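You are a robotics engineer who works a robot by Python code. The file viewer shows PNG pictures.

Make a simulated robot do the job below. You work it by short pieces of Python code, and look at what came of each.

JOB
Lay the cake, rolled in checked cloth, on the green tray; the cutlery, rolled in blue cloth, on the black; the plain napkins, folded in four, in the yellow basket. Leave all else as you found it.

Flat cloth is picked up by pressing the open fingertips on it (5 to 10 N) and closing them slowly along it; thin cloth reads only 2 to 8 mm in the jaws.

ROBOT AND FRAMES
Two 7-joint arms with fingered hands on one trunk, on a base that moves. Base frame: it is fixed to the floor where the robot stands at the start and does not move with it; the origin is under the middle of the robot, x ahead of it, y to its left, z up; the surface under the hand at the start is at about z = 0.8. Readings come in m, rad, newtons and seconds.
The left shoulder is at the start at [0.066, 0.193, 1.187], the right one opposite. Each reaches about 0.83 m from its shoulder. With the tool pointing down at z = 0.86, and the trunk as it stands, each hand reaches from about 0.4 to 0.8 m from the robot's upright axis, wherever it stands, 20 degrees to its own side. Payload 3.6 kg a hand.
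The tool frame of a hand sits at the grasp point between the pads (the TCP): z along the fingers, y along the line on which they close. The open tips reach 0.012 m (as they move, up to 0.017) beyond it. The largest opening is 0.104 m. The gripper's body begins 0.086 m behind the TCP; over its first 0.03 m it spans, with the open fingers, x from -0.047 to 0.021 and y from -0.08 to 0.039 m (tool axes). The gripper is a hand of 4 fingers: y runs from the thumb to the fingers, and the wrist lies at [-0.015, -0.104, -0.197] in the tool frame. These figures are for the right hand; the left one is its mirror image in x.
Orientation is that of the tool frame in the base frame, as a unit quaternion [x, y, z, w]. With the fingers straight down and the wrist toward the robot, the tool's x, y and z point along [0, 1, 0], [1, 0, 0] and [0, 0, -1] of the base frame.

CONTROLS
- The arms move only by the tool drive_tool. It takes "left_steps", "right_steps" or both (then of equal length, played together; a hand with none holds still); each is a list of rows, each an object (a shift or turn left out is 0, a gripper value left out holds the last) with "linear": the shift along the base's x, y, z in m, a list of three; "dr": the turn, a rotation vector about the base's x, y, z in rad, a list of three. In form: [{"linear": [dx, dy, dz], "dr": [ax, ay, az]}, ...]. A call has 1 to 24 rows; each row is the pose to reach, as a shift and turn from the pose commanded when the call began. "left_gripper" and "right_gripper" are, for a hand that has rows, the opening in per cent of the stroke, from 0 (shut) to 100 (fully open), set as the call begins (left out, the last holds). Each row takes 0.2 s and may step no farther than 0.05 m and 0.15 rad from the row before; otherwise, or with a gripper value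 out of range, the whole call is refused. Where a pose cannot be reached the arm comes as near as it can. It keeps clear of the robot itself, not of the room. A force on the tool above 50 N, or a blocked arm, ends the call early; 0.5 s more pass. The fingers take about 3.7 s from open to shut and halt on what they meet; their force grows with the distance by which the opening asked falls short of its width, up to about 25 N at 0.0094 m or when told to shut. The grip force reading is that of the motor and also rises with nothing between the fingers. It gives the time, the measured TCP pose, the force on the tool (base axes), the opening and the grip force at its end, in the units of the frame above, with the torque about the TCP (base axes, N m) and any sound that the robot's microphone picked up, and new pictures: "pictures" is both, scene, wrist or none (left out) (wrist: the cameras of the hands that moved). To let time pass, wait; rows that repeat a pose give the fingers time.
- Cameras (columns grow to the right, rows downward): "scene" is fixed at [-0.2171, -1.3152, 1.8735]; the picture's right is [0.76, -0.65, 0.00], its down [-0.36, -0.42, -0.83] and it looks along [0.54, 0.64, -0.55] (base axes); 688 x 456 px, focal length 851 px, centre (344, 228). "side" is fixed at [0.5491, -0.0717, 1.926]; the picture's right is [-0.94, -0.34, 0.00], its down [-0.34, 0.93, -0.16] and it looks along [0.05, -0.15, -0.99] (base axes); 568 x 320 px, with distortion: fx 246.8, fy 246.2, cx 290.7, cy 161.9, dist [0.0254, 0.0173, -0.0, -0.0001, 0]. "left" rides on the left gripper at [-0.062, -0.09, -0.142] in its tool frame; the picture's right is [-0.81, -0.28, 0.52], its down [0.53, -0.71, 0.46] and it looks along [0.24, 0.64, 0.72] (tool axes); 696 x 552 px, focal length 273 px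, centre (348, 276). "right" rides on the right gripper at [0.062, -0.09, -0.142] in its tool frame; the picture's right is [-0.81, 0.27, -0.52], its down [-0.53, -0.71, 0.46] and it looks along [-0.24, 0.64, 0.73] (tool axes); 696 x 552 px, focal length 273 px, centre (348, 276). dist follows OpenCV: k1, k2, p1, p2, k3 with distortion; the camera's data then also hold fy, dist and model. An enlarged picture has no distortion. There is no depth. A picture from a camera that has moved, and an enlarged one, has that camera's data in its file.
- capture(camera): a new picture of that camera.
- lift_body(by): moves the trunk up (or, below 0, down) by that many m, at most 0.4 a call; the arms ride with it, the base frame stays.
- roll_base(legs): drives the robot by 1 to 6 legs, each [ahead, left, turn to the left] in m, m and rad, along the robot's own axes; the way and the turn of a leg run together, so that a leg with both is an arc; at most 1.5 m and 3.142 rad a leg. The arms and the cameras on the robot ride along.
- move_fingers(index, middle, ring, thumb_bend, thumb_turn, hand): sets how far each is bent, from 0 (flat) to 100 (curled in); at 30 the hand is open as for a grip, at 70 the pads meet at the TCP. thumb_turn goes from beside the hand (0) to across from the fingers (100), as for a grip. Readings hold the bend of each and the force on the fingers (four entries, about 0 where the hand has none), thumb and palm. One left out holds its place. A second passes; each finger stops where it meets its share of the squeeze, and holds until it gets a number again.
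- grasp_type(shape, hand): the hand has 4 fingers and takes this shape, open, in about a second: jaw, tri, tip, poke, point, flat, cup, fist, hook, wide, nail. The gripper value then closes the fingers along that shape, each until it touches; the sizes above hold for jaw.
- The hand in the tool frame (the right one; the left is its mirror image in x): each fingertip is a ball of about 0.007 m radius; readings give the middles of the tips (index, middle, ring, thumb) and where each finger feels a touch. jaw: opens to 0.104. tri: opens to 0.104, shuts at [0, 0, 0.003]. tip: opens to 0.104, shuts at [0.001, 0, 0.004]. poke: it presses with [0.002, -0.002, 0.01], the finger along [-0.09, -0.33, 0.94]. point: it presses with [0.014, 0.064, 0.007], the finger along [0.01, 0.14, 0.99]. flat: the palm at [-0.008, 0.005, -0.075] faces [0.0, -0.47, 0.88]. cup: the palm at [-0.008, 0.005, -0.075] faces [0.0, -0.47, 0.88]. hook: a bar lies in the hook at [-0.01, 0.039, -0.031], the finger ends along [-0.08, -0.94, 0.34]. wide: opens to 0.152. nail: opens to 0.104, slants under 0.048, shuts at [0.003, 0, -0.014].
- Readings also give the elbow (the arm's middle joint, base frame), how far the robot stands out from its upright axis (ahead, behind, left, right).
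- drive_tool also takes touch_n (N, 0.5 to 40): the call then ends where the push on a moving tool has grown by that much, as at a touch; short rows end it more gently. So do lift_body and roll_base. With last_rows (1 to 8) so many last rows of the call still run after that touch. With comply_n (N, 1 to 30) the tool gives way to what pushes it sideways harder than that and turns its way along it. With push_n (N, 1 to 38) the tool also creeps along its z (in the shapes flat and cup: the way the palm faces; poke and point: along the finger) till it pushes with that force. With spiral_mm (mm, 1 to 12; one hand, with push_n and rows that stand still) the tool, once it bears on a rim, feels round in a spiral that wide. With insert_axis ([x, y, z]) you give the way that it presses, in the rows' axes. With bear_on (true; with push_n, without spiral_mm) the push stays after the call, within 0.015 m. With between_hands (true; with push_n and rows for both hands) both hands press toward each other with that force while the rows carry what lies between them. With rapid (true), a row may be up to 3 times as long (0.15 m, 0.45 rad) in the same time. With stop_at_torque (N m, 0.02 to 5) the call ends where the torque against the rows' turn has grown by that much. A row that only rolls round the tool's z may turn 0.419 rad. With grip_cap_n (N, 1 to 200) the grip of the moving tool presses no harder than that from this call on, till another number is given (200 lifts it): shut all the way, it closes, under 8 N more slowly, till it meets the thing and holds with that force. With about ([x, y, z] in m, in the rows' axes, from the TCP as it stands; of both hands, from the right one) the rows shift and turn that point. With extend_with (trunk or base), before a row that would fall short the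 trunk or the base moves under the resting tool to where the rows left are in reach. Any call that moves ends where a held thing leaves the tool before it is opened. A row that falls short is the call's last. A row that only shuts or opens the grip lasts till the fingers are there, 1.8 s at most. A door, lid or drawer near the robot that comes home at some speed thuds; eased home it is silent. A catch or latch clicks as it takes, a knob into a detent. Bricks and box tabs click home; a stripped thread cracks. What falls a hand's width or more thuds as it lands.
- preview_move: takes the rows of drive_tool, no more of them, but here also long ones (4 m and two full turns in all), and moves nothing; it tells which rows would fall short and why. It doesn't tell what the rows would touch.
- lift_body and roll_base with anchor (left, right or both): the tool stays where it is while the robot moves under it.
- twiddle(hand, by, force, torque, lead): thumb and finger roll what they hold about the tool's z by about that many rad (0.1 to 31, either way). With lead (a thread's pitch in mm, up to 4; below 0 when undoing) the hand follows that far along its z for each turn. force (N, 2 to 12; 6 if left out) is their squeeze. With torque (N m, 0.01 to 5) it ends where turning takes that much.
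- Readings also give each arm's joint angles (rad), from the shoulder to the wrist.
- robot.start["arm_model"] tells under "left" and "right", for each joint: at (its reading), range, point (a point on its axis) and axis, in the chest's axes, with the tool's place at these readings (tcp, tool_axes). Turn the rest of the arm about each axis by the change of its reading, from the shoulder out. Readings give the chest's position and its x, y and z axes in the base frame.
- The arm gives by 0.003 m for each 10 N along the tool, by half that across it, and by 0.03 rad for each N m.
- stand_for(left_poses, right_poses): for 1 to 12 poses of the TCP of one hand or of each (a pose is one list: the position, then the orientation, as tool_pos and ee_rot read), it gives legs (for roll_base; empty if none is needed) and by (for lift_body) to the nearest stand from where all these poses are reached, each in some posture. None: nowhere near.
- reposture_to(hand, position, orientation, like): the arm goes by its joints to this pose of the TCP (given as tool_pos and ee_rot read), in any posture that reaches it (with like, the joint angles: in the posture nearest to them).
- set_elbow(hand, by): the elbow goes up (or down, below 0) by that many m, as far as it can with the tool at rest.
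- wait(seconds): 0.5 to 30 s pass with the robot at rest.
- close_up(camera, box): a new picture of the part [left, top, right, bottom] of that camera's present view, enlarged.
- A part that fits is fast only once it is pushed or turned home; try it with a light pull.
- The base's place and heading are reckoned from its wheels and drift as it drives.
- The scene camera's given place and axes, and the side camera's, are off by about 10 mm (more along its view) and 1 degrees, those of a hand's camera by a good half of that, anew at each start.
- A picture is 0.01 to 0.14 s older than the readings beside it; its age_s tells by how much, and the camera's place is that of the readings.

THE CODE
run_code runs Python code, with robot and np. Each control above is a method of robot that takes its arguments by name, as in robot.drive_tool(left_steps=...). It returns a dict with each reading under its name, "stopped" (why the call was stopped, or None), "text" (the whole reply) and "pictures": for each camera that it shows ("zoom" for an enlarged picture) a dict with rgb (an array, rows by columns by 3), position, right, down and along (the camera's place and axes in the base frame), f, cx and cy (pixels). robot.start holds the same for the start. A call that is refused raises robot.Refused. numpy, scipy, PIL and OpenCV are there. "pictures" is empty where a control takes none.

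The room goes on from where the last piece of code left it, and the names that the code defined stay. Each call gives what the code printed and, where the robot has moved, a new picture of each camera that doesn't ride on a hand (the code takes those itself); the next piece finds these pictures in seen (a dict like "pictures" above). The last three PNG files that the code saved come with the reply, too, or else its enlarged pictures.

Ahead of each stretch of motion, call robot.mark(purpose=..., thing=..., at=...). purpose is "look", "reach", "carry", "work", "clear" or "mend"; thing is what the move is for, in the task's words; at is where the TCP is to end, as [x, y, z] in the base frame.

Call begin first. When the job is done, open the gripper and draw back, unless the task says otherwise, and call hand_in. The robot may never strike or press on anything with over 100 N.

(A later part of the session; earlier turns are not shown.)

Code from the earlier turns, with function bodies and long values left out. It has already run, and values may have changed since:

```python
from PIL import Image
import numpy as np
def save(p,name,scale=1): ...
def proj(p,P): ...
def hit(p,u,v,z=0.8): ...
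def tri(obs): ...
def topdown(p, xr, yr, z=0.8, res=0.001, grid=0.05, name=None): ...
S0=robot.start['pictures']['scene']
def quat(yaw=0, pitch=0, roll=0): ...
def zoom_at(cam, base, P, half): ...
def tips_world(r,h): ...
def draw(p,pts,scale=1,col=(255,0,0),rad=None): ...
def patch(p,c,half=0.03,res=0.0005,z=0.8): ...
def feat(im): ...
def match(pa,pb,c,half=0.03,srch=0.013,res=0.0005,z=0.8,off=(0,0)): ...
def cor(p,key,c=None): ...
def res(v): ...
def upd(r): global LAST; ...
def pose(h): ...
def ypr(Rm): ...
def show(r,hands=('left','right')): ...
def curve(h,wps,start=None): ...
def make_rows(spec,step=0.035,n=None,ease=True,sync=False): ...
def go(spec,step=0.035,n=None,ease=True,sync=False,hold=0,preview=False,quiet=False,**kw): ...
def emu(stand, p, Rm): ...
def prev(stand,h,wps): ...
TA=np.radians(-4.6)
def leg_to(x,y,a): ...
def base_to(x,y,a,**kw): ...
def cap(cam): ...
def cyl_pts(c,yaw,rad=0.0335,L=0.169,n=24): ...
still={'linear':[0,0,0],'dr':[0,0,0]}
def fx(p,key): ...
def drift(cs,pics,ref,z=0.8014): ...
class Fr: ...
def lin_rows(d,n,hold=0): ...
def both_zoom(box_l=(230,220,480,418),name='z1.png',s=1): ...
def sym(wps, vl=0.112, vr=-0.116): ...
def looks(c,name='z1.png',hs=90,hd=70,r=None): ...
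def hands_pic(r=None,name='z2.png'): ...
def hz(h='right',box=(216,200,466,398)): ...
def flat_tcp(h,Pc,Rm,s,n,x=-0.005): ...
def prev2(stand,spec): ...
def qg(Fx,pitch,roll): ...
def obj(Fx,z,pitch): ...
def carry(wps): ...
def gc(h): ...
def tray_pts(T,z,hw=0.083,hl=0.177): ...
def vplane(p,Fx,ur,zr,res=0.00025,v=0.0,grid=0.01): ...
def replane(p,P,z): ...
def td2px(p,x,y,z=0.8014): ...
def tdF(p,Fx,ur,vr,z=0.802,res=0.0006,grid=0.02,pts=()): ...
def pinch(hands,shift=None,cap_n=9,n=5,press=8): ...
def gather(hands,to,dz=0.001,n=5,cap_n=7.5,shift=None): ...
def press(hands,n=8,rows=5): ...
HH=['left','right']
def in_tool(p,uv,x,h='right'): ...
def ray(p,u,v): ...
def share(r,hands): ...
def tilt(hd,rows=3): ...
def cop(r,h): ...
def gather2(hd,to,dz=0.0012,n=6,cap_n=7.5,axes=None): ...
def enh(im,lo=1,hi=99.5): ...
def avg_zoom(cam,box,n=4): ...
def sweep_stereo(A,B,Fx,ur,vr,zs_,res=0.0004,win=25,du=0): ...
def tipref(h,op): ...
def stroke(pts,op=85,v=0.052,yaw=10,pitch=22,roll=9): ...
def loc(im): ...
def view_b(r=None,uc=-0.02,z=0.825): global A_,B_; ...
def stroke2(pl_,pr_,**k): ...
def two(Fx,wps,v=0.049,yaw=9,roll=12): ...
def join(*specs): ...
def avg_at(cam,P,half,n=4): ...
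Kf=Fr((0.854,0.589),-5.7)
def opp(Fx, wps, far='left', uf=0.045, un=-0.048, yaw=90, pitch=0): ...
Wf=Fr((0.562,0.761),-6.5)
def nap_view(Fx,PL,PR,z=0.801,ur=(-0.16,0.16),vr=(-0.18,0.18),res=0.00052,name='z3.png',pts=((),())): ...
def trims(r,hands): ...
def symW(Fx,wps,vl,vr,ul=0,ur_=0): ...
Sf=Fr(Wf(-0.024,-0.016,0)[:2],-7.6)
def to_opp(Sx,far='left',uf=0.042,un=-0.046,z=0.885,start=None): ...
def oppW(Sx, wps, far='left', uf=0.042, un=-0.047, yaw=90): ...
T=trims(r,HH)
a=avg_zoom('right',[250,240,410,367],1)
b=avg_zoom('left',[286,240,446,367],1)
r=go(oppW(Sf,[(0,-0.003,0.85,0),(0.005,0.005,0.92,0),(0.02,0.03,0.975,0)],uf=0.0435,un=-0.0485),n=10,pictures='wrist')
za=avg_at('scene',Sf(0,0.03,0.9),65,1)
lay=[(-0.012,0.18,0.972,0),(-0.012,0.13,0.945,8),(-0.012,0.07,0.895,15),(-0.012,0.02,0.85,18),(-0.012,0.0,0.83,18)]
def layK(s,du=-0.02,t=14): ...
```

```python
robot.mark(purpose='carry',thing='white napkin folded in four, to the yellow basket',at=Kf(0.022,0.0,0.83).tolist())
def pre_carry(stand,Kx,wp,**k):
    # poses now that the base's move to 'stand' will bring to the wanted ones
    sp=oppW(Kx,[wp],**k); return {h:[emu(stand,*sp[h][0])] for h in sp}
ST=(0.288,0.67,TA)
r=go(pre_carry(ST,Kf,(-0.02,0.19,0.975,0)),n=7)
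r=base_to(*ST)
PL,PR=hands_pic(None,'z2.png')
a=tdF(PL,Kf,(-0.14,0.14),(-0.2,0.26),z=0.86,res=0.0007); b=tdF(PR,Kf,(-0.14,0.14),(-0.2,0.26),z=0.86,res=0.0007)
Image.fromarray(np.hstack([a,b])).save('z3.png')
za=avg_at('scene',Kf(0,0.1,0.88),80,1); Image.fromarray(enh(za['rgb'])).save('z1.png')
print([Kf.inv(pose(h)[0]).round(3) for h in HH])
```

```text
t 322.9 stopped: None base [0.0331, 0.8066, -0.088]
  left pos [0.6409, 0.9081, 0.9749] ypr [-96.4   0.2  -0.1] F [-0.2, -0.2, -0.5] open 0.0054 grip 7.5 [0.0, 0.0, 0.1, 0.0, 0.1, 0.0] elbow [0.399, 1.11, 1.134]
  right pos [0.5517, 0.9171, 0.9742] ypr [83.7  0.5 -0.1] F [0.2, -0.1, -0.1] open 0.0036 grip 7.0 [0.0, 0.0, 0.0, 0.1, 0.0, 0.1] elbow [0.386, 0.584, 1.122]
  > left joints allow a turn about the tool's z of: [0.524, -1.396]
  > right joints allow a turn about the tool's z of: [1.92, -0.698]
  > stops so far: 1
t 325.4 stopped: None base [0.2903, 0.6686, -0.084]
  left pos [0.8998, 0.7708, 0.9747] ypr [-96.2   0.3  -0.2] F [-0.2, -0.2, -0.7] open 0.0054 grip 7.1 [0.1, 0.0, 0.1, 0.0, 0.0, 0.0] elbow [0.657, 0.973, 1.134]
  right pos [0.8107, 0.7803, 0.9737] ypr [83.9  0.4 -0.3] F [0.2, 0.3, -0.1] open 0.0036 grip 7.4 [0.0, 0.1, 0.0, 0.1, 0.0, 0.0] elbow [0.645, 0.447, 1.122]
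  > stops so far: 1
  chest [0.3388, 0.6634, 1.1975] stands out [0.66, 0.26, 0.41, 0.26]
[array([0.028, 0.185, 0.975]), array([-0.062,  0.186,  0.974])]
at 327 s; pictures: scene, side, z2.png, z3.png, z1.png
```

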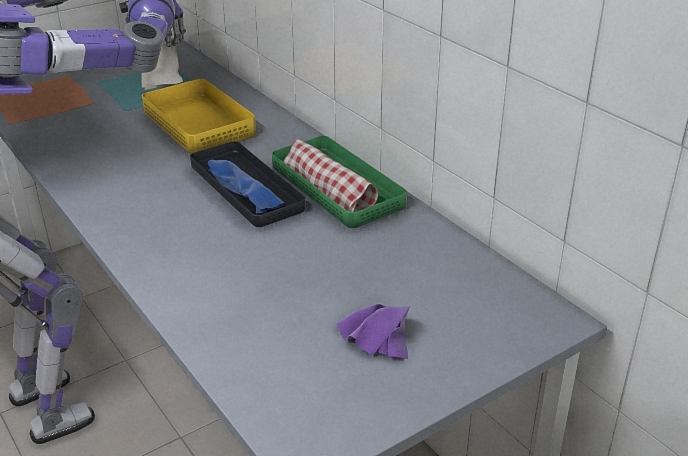

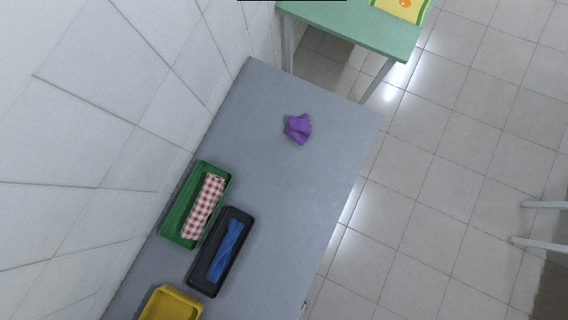

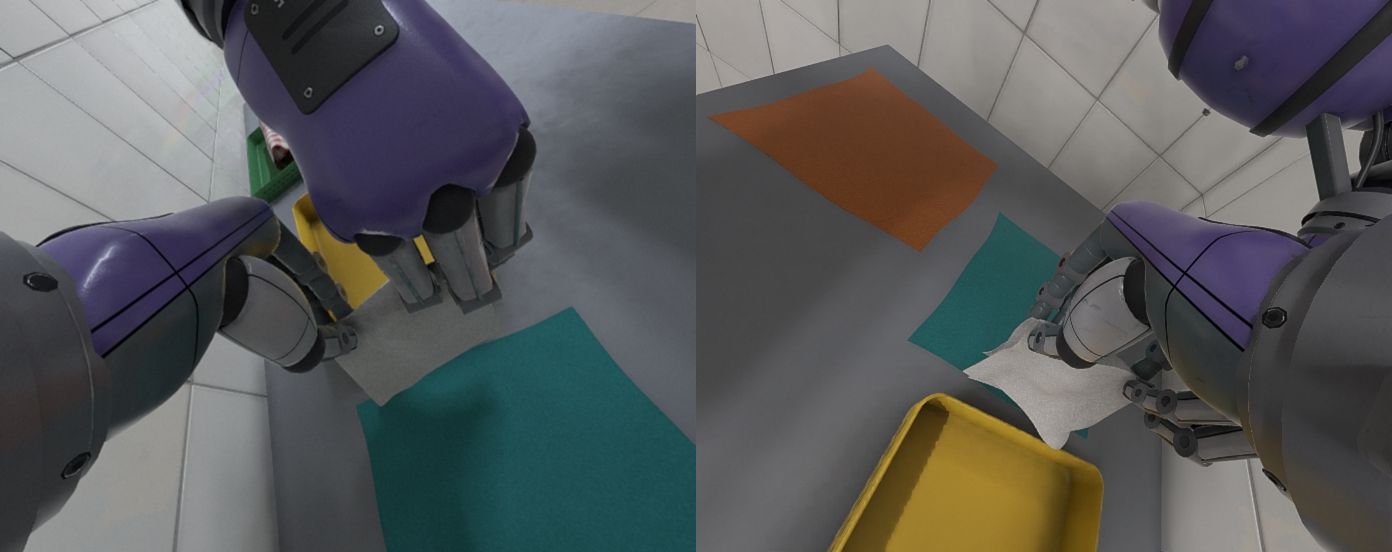

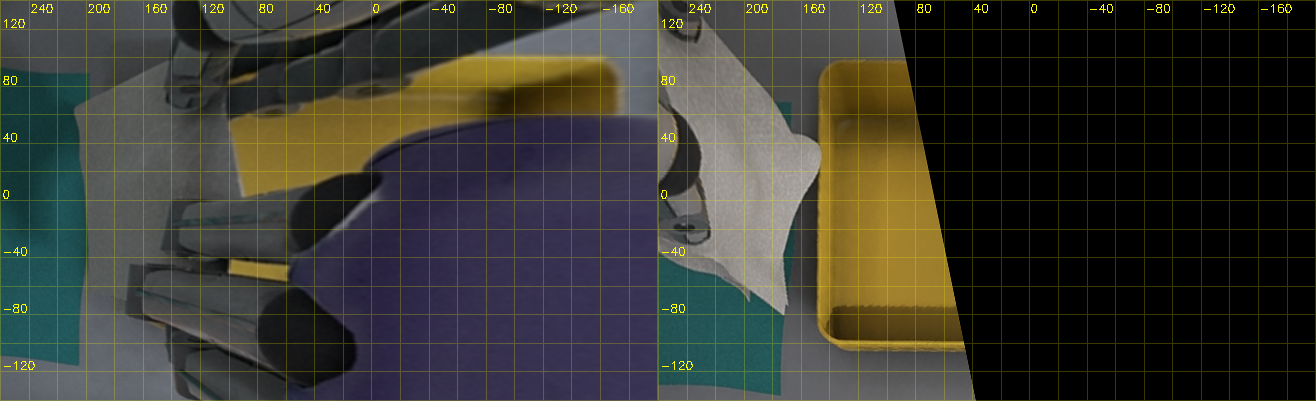

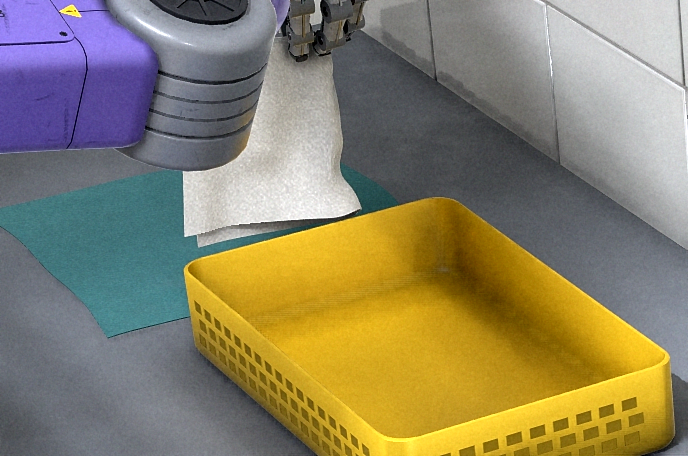

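```python
def layK(s,du=-0.01,t=14,vend=-0.002,zend=0.83):
    return [(du,s*0.198,0.962,0),(du,s*0.19,0.943,0),(du,s*0.14,0.923,s*t*0.4),(du,s*0.10,0.895,s*t*0.7),(du,s*0.06,0.869,s*t*0.9),(du,s*0.025,0.847,s*t),(du,s*vend,zend,s*t)]
spec=oppW(Kf,layK(1))
rr=go(spec,n=14,preview=True)
if 'every row' in rr['text']:
    r=go(spec,n=14,pictures='wrist')
    PL,PR=hands_pic(r,'z2.png')
    za=avg_at('scene',Kf(0,0.05,0.85),70,1); Image.fromarray(enh(za['rgb'])).save('z1.png')
```

```text
14 rows: every row is in reach
left fingertips at the last pose, as now bent (base frame): [[0.879, 0.58, 0.825], [0.895, 0.576, 0.825], [0.913, 0.579, 0.829], [0.885, 0.593, 0.831]]
right fingertips at the last pose, as now bent (base frame): [[0.79, 0.601, 0.828], [0.808, 0.599, 0.829], [0.825, 0.593, 0.83], [0.796, 0.584, 0.825]]
t 330.2 stopped: None base [0.2906, 0.6685, -0.084]
  left pos [0.8851, 0.5838, 0.8308] ypr [-95.7  14.3   0.1] F [-0.4, 0.0, -0.2] open 0.0054 grip 6.5 [0.1, 0.1, 0.0, 0.1, 0.1, 0.1] elbow [0.665, 0.789, 1.097]
  right pos [0.7968, 0.5927, 0.8307] ypr [ 84.3 -13.9  -0.1] F [0.7, 0.8, -0.3] open 0.0036 grip 7.0 [0.0, 0.0, 0.1, 0.0, 0.0, 0.0] elbow [0.545, 0.303, 1.02]
  > left joints allow a turn about the tool's z of: [0.0, -1.396]
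  > right joints allow a turn about the tool's z of: [2.269, -1.396]
  > stops so far: 1
at 330 s; pictures: scene, side, z2.png, z1.png
```

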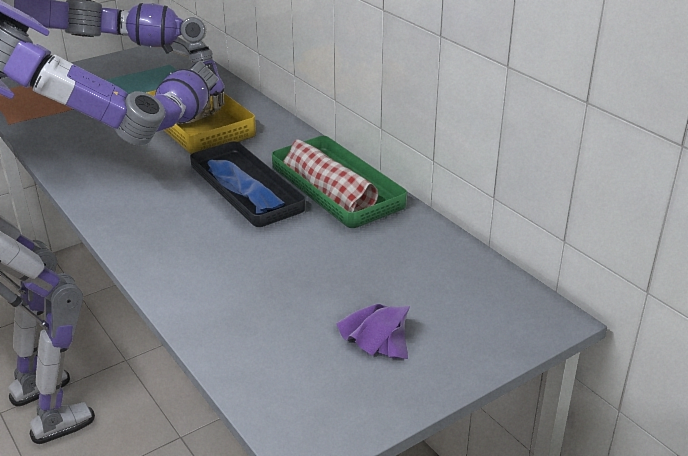

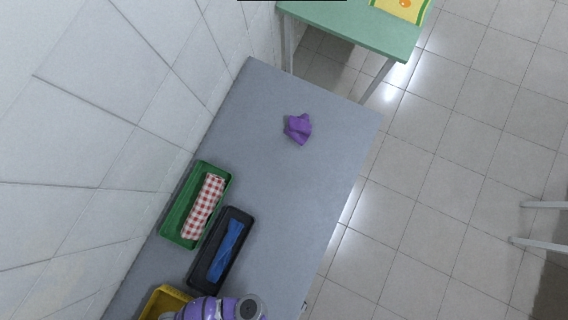

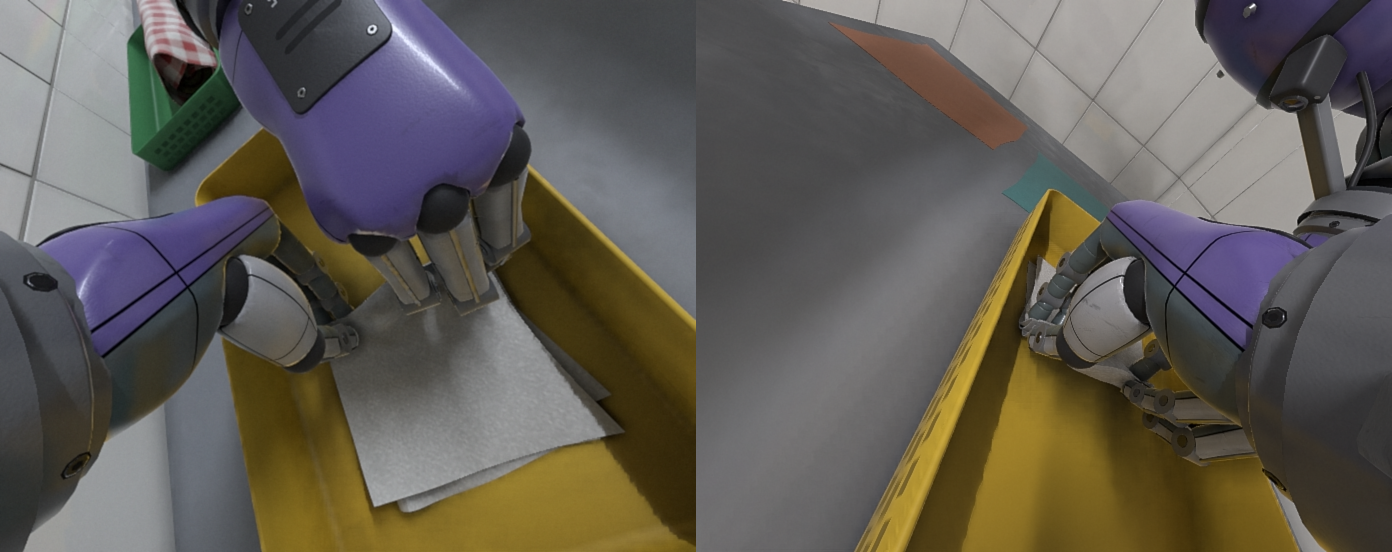

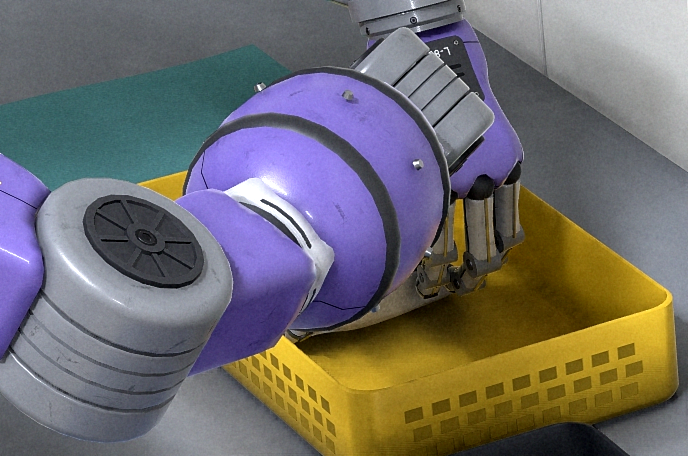

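```python
robot.mark(purpose='clear',thing='white napkin in the basket',at=Kf(0.0,0.1,0.945).tolist())
r=go(oppW(Kf,[(-0.01,-0.004,0.83,12),(-0.01,-0.007,0.835,8)]),n=4,ease=False,left_gripper=41,right_gripper=41,quiet=True)
Gf=Fr((0.873,0.900),-6.3)
def from_opp(Sx,final,z=0.935):
    out={}
    for h,s in (('left',1),('right',-1)):
        p=Sx.inv(pose(h)[0]); f=Sx.inv(final[h][0])
        out[h]=[(Sx(p[0],p[1],0.89),Sx.q(-s*88,0,0)),(Sx(p[0],p[1]+s*0.04,z-0.005),Sx.q(-s*76,0,0)),(Sx(0.6*p[0]+0.4*f[0],0.25*(p[1]+s*0.04)+0.75*f[1],z+0.01),Sx.q(-s*42,0,0)),final[h]]
    return out
ST=(0.275,0.925,TA)
fin={h:emu(ST,Gf(-0.015,s*0.103,0.945),Gf.q(0,0,0)) for h,s in (('left',1),('right',-1))}
spec=from_opp(Kf,fin)
rr=go(spec,n=16,sync=True,preview=True)
if 'every row' in rr['text']:
    r=go(spec,n=16,sync=True,pictures='wrist')
    PL,PR=hands_pic(r,'z2.png'); nap_view(Kf,PL,PR,z=0.81,ur=(-0.12,0.12))
    za=avg_at('scene',Kf(0,0.05,0.85),70,1); Image.fromarray(enh(za['rgb'])).save('z1.png')
```

```text
16 rows: every row is in reach
left fingertips at the last pose, as now bent (base frame): [[0.912, 0.736, 0.941], [0.914, 0.753, 0.941], [0.917, 0.77, 0.945], [0.855, 0.749, 0.942]]
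right fingertips at the last pose, as now bent (base frame): [[0.891, 0.543, 0.941], [0.889, 0.526, 0.941], [0.888, 0.511, 0.945], [0.833, 0.544, 0.942]]
t 335.1 stopped: None base [0.2906, 0.6685, -0.084]
  left pos [0.8849, 0.7452, 0.9453] ypr [-6.5  0.   0. ] F [-0.1, -0.3, -0.5] open 0.0411 grip 0.0 [0.1, 0.0, 0.0, 0.0, 0.0, 0.0] elbow [0.63, 1.016, 1.114]
  right pos [0.8621, 0.541, 0.945] ypr [-6.5  0.   0. ] F [-0.1, 0.1, 0.2] open 0.0429 grip 0.0 [0.0, 0.0, 0.0, 0.0, 0.0, 0.1] elbow [0.589, 0.309, 1.086]
  > left joints allow a turn about the tool's z of: [2.269, -2.269]
  > right joints allow a turn about the tool's z of: [2.094, -2.269]
  > stops so far: 1
at 335 s; pictures: scene, side, z2.png, z3.png, z1.png
```

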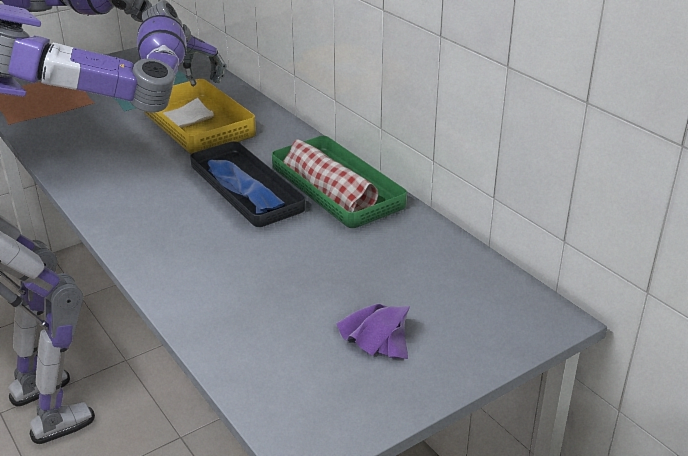

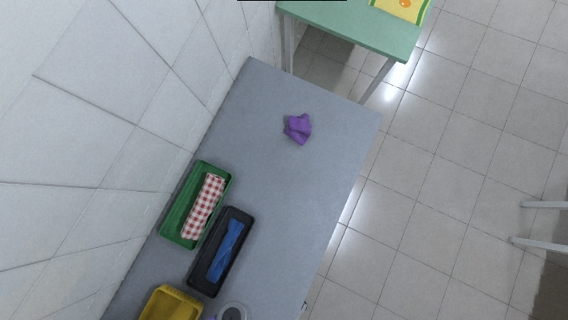

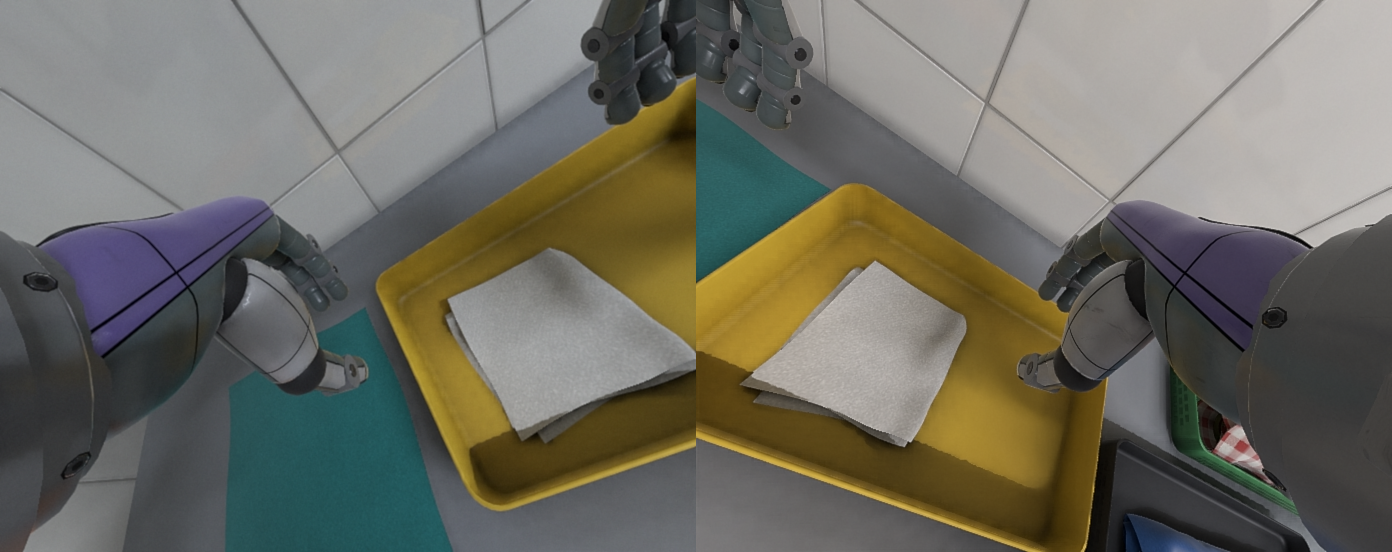

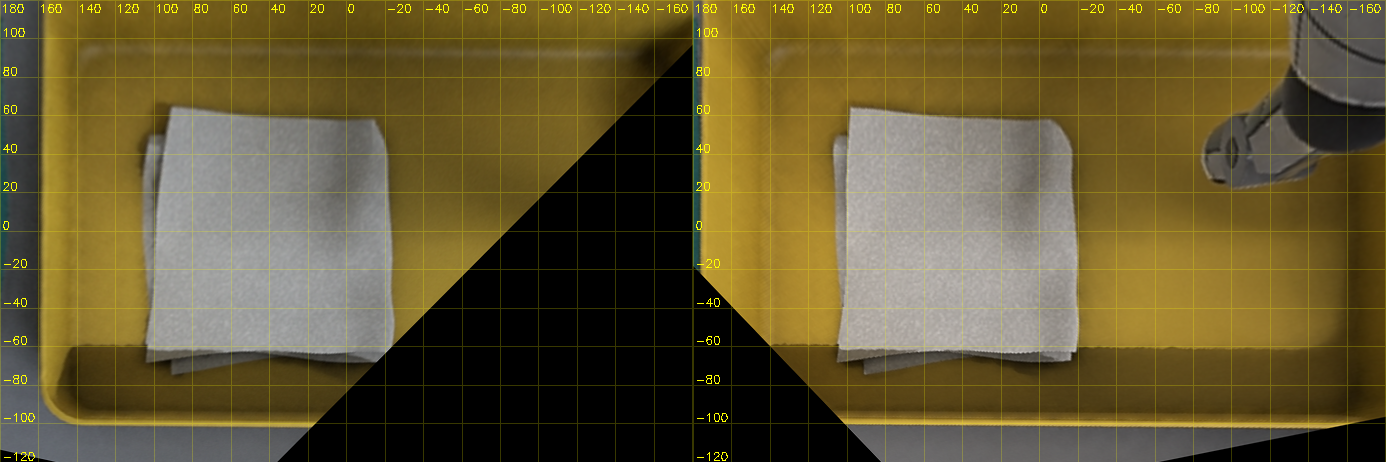

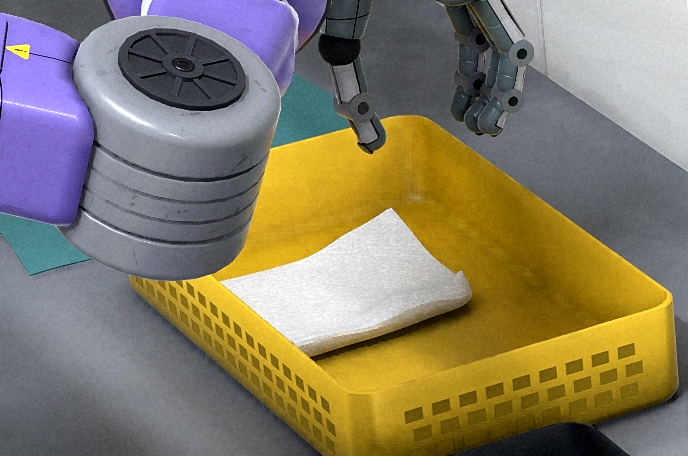

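```python
robot.mark(purpose='reach',thing='teal napkin',at=Gf(0,0.103,0.812).tolist())
r=base_to(*ST)
PL,PR=hands_pic(None,'z2.png'); nap_view(Gf,PL,PR)
```

```text
t 338.2 stopped: None base [0.2759, 0.9177, -0.079]
  left pos [0.8671, 1.0001, 0.9453] ypr [-6.3  0.   0. ] F [-0.2, 0.0, -0.7] open 0.0411 grip 0.0 [0.1, 0.0, 0.1, 0.1, 0.0, 0.0] elbow [0.611, 1.27, 1.114]
  right pos [0.8451, 0.7951, 0.9452] ypr [-6.2  0.   0. ] F [0.0, 0.1, 0.2] open 0.0429 grip 0.1 [0.0, 0.0, 0.1, 0.0, 0.0, 0.0] elbow [0.572, 0.562, 1.086]
  > stops so far: 1
  chest [0.3212, 0.9162, 1.1976] stands out [0.65, 0.26, 0.45, 0.4]
at 338 s; pictures: scene, side, z2.png, z3.png
```

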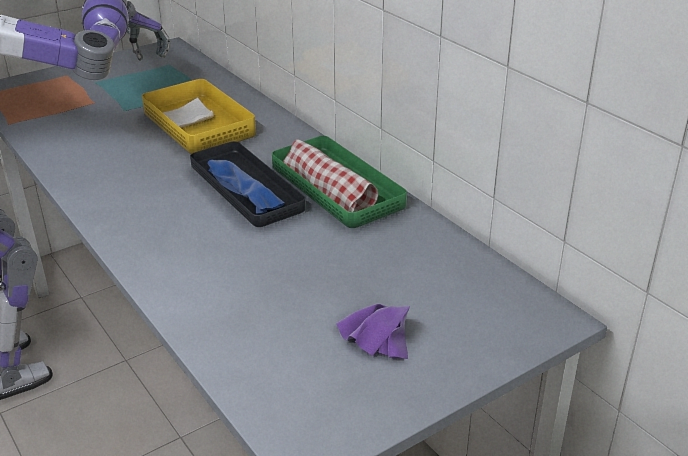

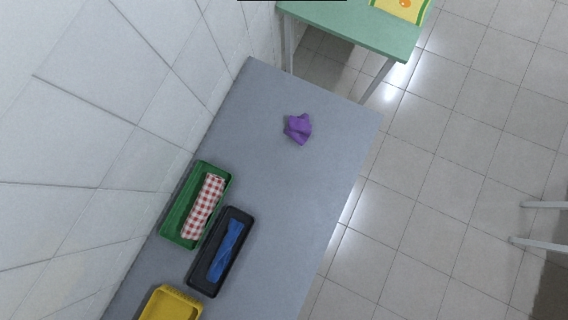

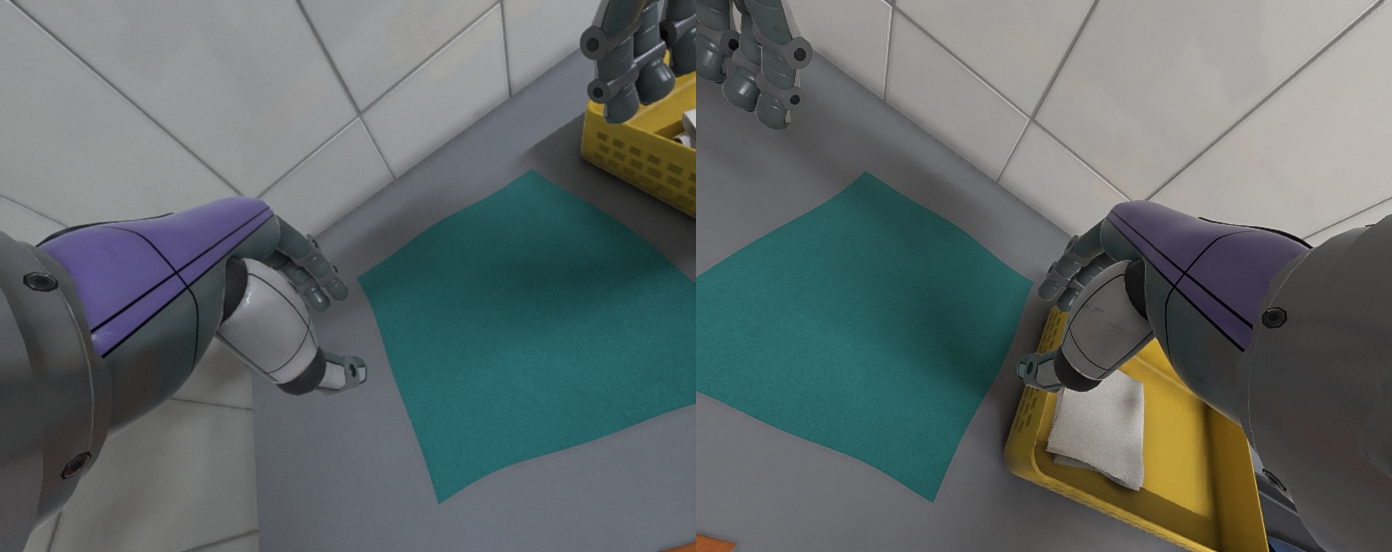

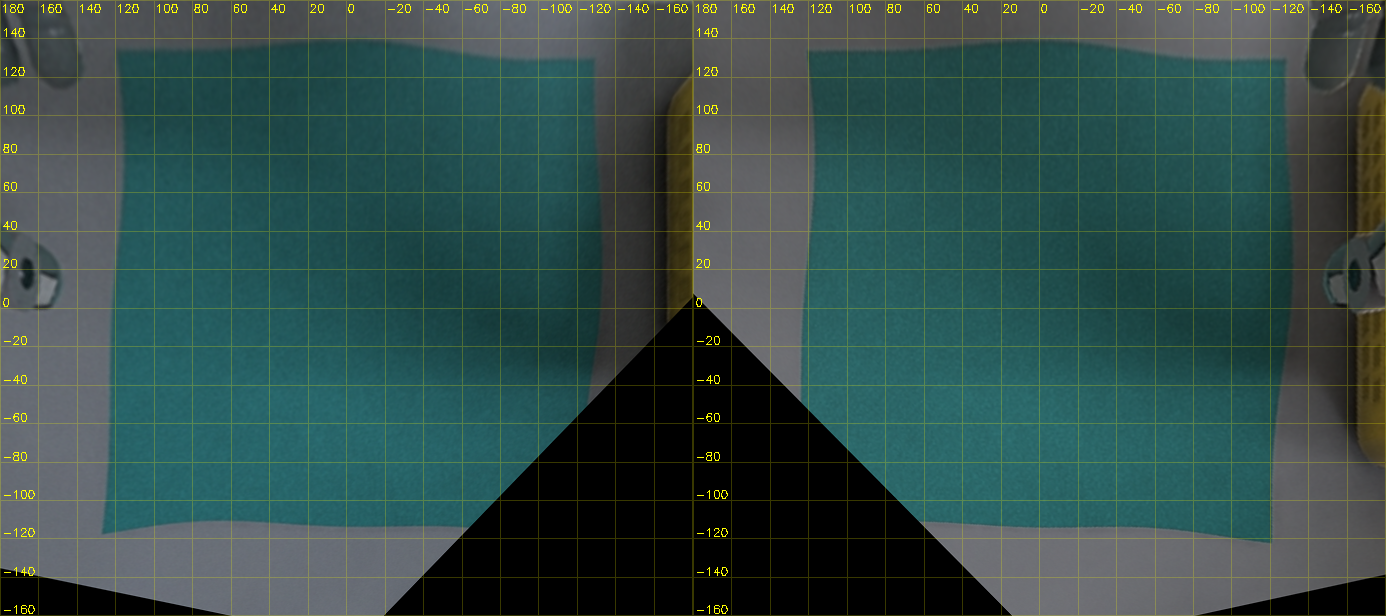

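```python
ZC=avg_at('scene',(1.1,1.45,0.85),90,1); Image.fromarray(enh(ZC['rgb'])).save('z1.png')
def on_back(p,u,v):
    d=ray(p,u,v); o=p['position']; t=(1.02+0.08*o[1]-o[0])/(d[0]-0.08*d[1]); return (o+t*d).round(3)
print(on_back(fx(S0,'scene'),161,20),on_back(fx(S0,'scene'),180,38))
```

```text
[1.119 1.232 0.863] [1.108 1.094 0.841]
at 338 s; pictures: z1.png
```

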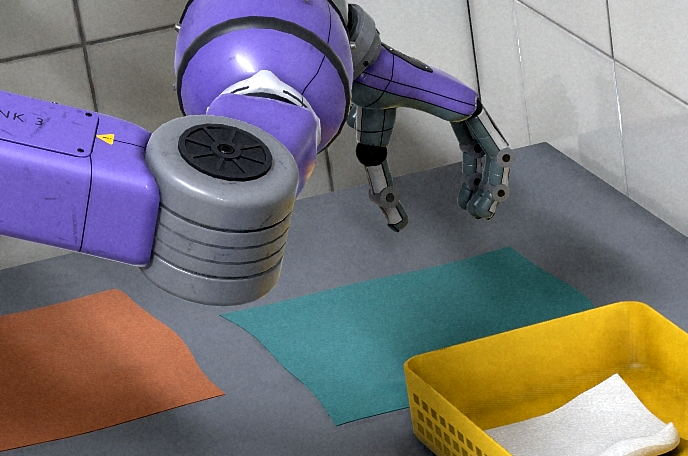

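```python
def cam_at(h,ref,pos,Q):
    P0,Q0=pose(h); q=dict(ref); D=Q*Q0.inv()
    q['position']=np.array(pos)+D.apply(ref['position']-P0)
    for k in ('right','down','along'): q[k]=D.apply(ref[k])
    return q
c1=cam_at('left',PL,(0.3854,0.8671,0.9117),quat(-6.7,19.7,0.1)); print([hit(c1,u,v,0).round(3).tolist() for u,v in [(311,378),(340,450),(372,548)]])
c2=cam_at('right',PR,(0.4905,0.754,0.8849),quat(82.7,0.2,0)); print([hit(c2,u,v,0).round(3).tolist() for u,v in [(2,100),(126,166),(250,240)]])
print('table corner',hit(c2,1052-696,105,0.8).round(3), hit(fx(S0,'scene'),180,38,0.8).round(3))
```

```text
[[0.545, 1.437, 0.0], [0.253, 1.469, 0.0], [-0.058, 1.531, 0.0]]
[[-0.564, 1.519, 0.0], [-0.166, 1.51, 0.0], [0.366, 1.459, 0.0]]
table corner [0.453 1.27  0.8  ] [1.161 1.191 0.8  ]
at 338 s; pictures: none, as the robot has not moved
```

```python
BAL={'left':-0.2,'right':0.0}
PP={'left':0.2,'right':0.3}
def set_down(Fx,pl_,pr_,op=41,n=7,zmid=0.86):
    r=go({h:[(Fx(p[0],p[1],zmid),Fx.q(0,PP[h],0)),(Fx(p[0],p[1],0.8155),Fx.q(0,PP[h],0))] for h,p in (('left',pl_),('right',pr_))},n=n,left_gripper=op,right_gripper=op,quiet=True)
    if r['stopped']: show(r); return r,None
    r=press(HH,n=9); share(r,HH); return r,trims(r,HH)
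gl,gr=(0.009,0.099),(0.005,-0.104)
r,T=set_down(Gf,gl,gr)
PL,PR=hands_pic(None,'z2.png')
```

```text
pressed [(0.8121, 9.0), (0.8125, 10.4)]
left F [-0.6 -0.2  9. ] tau [-0.04 -0.07  0.02] centre of pressure y,x (mm) 8.9 -3.2 open 0.0429 z 0.8121 ypr [-6.3 -0.3  0. ]
right F [ 0.7  0.  10.4] tau [-0.02  0.19  0.02] centre of pressure y,x (mm) -18.7 -4.0 open 0.0417 z 0.8125 ypr [-6.2 -0.1  0.1]
left pitch -0.32 cop 8.9 trim -0.14
right pitch -0.08 cop -18.7 trim 0.33
at 342 s; pictures: scene, side, z2.png
```

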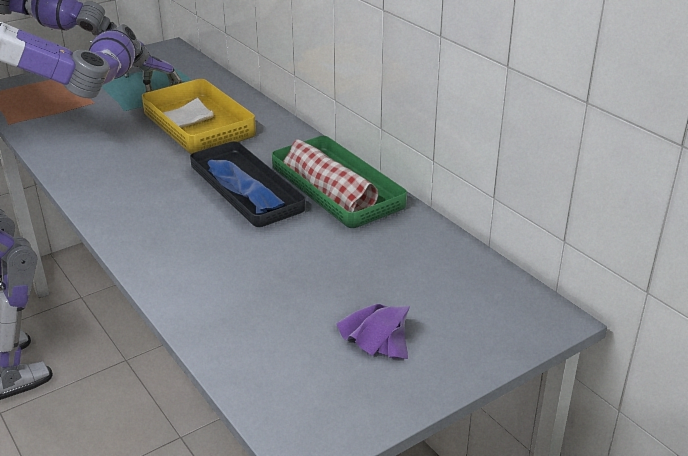

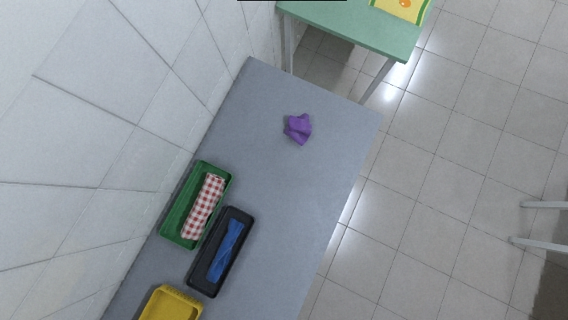

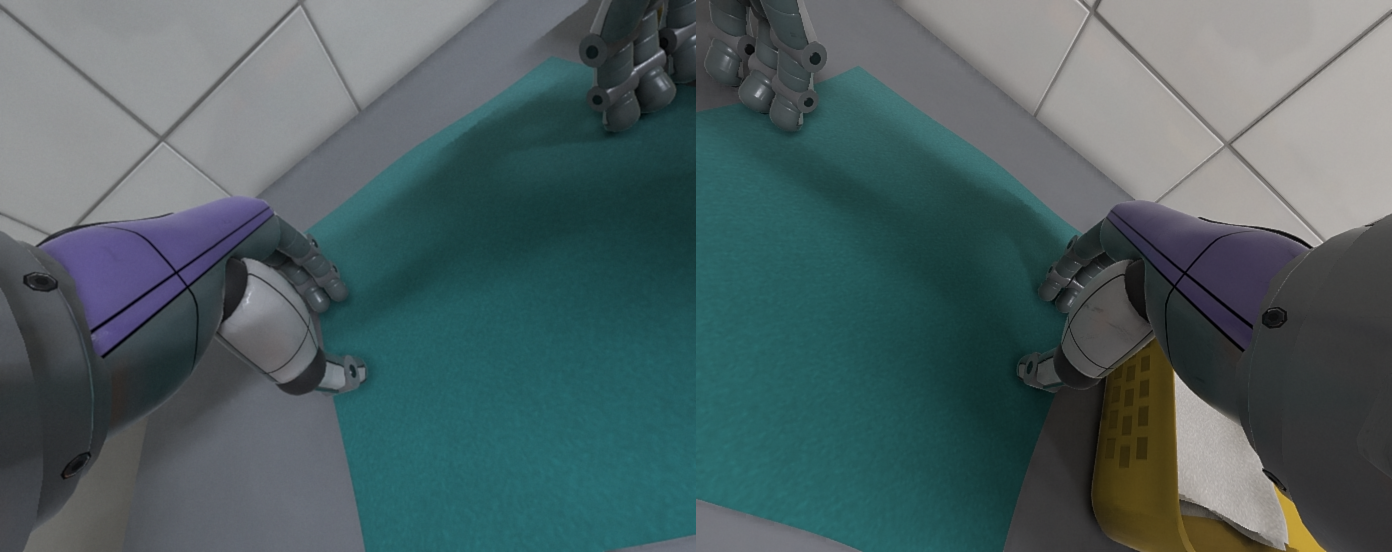

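```python
def shut(hands,cap_n=7):
    kw={h+'_steps':[still] for h in hands}; kw.update({h+'_gripper':0 for h in hands})
    r=upd(robot.drive_tool(**kw,grip_cap_n=cap_n)); print('shut',[(r[h+'_opening'],r[h+'_finger_force']) for h in hands],r['stopped']); return r
robot.mark(purpose='work',thing='fold the teal napkin in half',at=Wf(0.02,0.085,0.823).tolist())
r=gather2(T,8); r=shut(HH)
PL,PR=hands_pic(None,'z2.png'); nap_view(Gf,PL,PR,pts=(tips_world(r,'left'),tips_world(r,'right')))
```

```text
left F [ 0.9 -2.1  7.8] tau [-0.07 -0.1   0.03] centre of pressure y,x (mm) 12.1 -4.7 open 0.0108 z 0.8107 ypr [-6.3 -0.2 -0.1]
right F [-0.1  1.6 10.1] tau [0.02 0.   0.01] centre of pressure y,x (mm) 0.1 0.2 open 0.0072 z 0.8118 ypr [-6.   0.2  0.2]
[6.3, 3.5] None
shut [(0.0069, 7.0), (0.0054, 7.1)] None
at 344 s; pictures: scene, side, z2.png, z3.png
```

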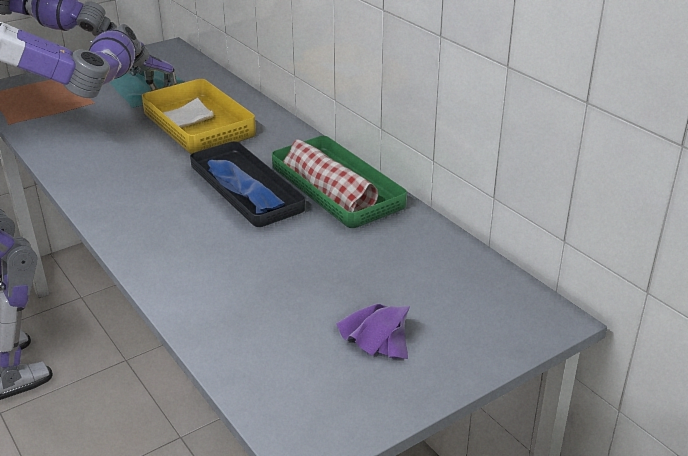

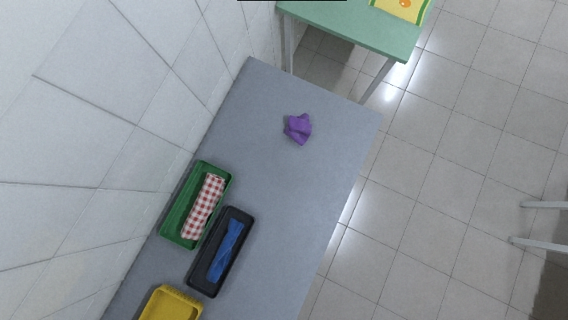

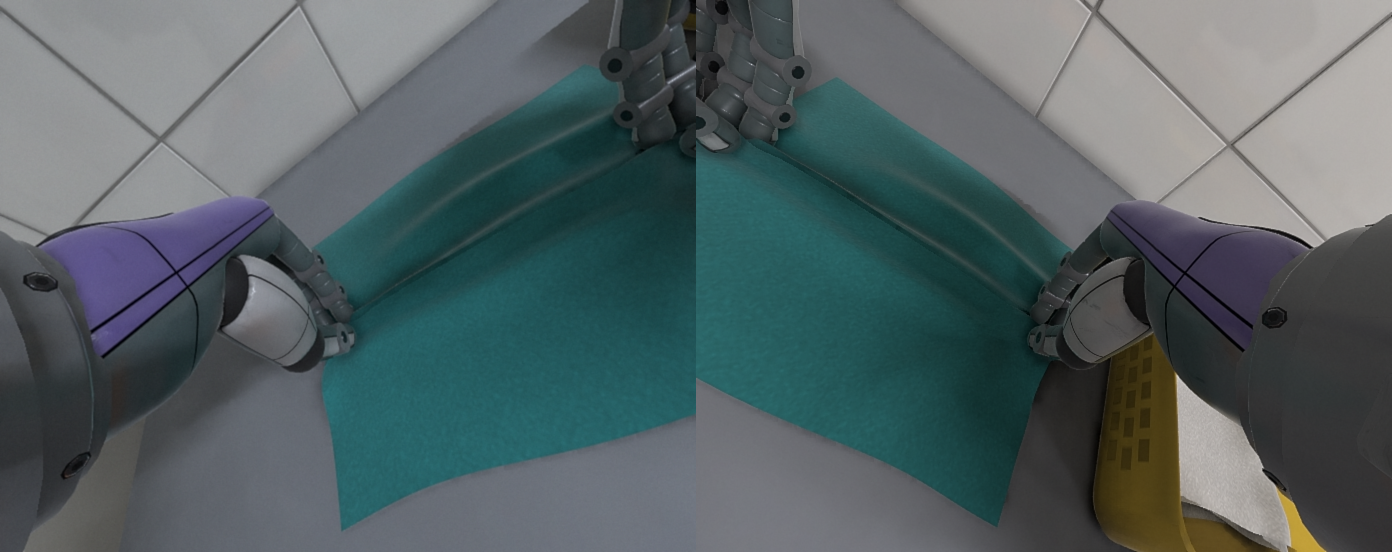

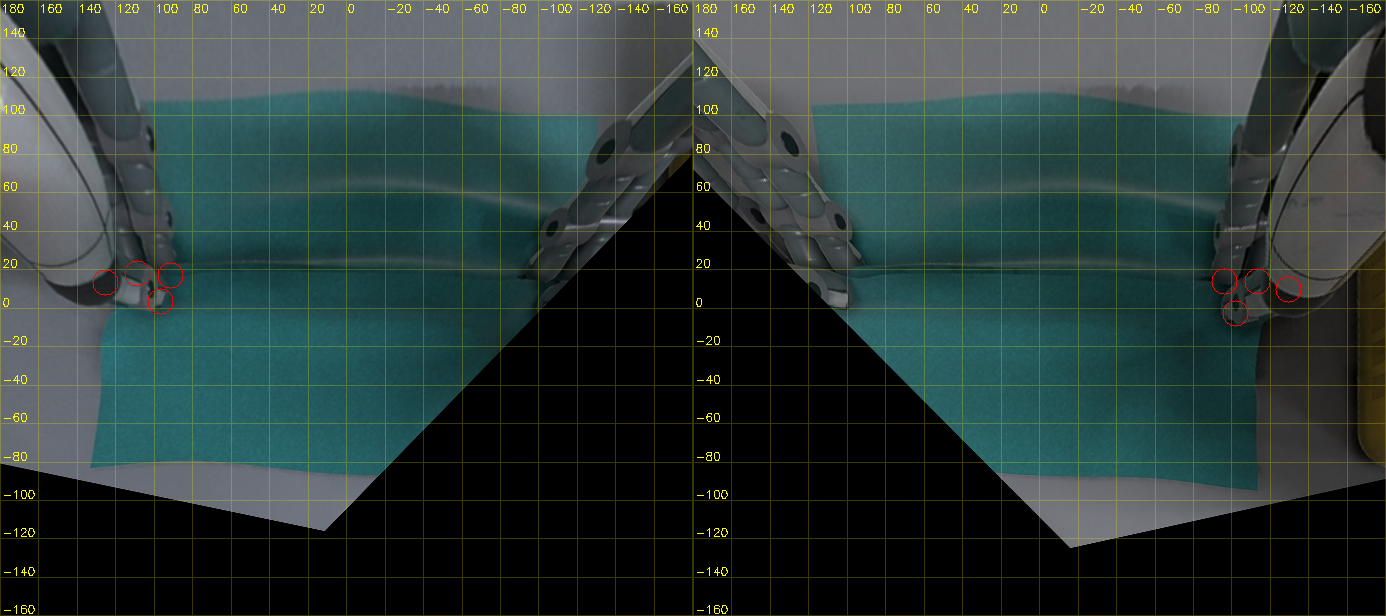

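```python
def sym2(Fx,wps,pl_,pr_):
    return symW(Fx,wps,pl_[1],pr_[1],pl_[0],pr_[0])
r=go(sym2(Gf,[(0,0,0.85,0),(-0.02,0.004,0.92,3),(-0.07,0.008,0.963,8),(-0.15,0.008,0.967,14)],(gl[0],gl[1]+0.001),(gr[0],gr[1]-0.001)),n=11,pictures='wrist')
if not r['stopped']:
    r=base_to(0.03,0.785,TA)
PL,PR=hands_pic(None,'z2.png')
a=tdF(PL,Wf,(-0.26,0.1),(-0.2,0.22),z=0.8,res=0.0007); b=tdF(PR,Wf,(-0.26,0.1),(-0.2,0.22),z=0.8,res=0.0007); Image.fromarray(np.hstack([a,b])).save('z3.png')
za=avg_at('scene',pose('right')[0]-[0,0,0.07],55,1); Image.fromarray(enh(za['rgb'])).save('z1.png')
print([Wf.inv(pose(h)[0]).round(4) for h in HH])
```

```text
t 346.9 stopped: None base [0.2759, 0.9179, -0.079]
  left pos [0.7433, 1.0243, 0.9609] ypr [-6.3 14.1  0.3] F [0.0, -2.7, -0.8] open 0.0033 grip 6.5 [0.0, 0.0, 0.0, 0.1, 0.0, 0.0] elbow [0.586, 1.309, 1.127]
  right pos [0.7165, 0.8175, 0.9604] ypr [-6.6 14.4 -0.4] F [0.4, 3.1, -0.3] open 0.0048 grip 6.8 [0.0, 0.0, 0.1, 0.0, 0.1, 0.1] elbow [0.567, 0.55, 1.094]
  > left joints allow a turn about the tool's z of: [3.665, -2.443]
  > right joints allow a turn about the tool's z of: [2.269, -3.84]
  > stops so far: 1
t 349.5 stopped: None base [0.0293, 0.7856, -0.085]
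  left pos [0.4961, 0.8884, 0.9608] ypr [-6.6 14.1  0.2] F [-0.4, -2.6, -0.6] open 0.0033 grip 7.2 [0.0, 0.1, 0.0, 0.0, 0.0, 0.0] elbow [0.34, 1.174, 1.127]
  right pos [0.4684, 0.682, 0.9602] ypr [-6.8 14.5 -0.4] F [0.3, 3.2, 0.1] open 0.0048 grip 7.4 [0.0, 0.1, 0.0, 0.0, 0.0, 0.0] elbow [0.318, 0.415, 1.094]
  > stops so far: 1
  chest [0.0732, 0.782, 1.1977] stands out [0.52, 0.26, 0.48, 0.42]
[array([-0.0799,  0.1191,  0.9608]), array([-0.0841, -0.0891,  0.9602])]
at 351 s; pictures: scene, side, z2.png, z3.png, z1.png
```

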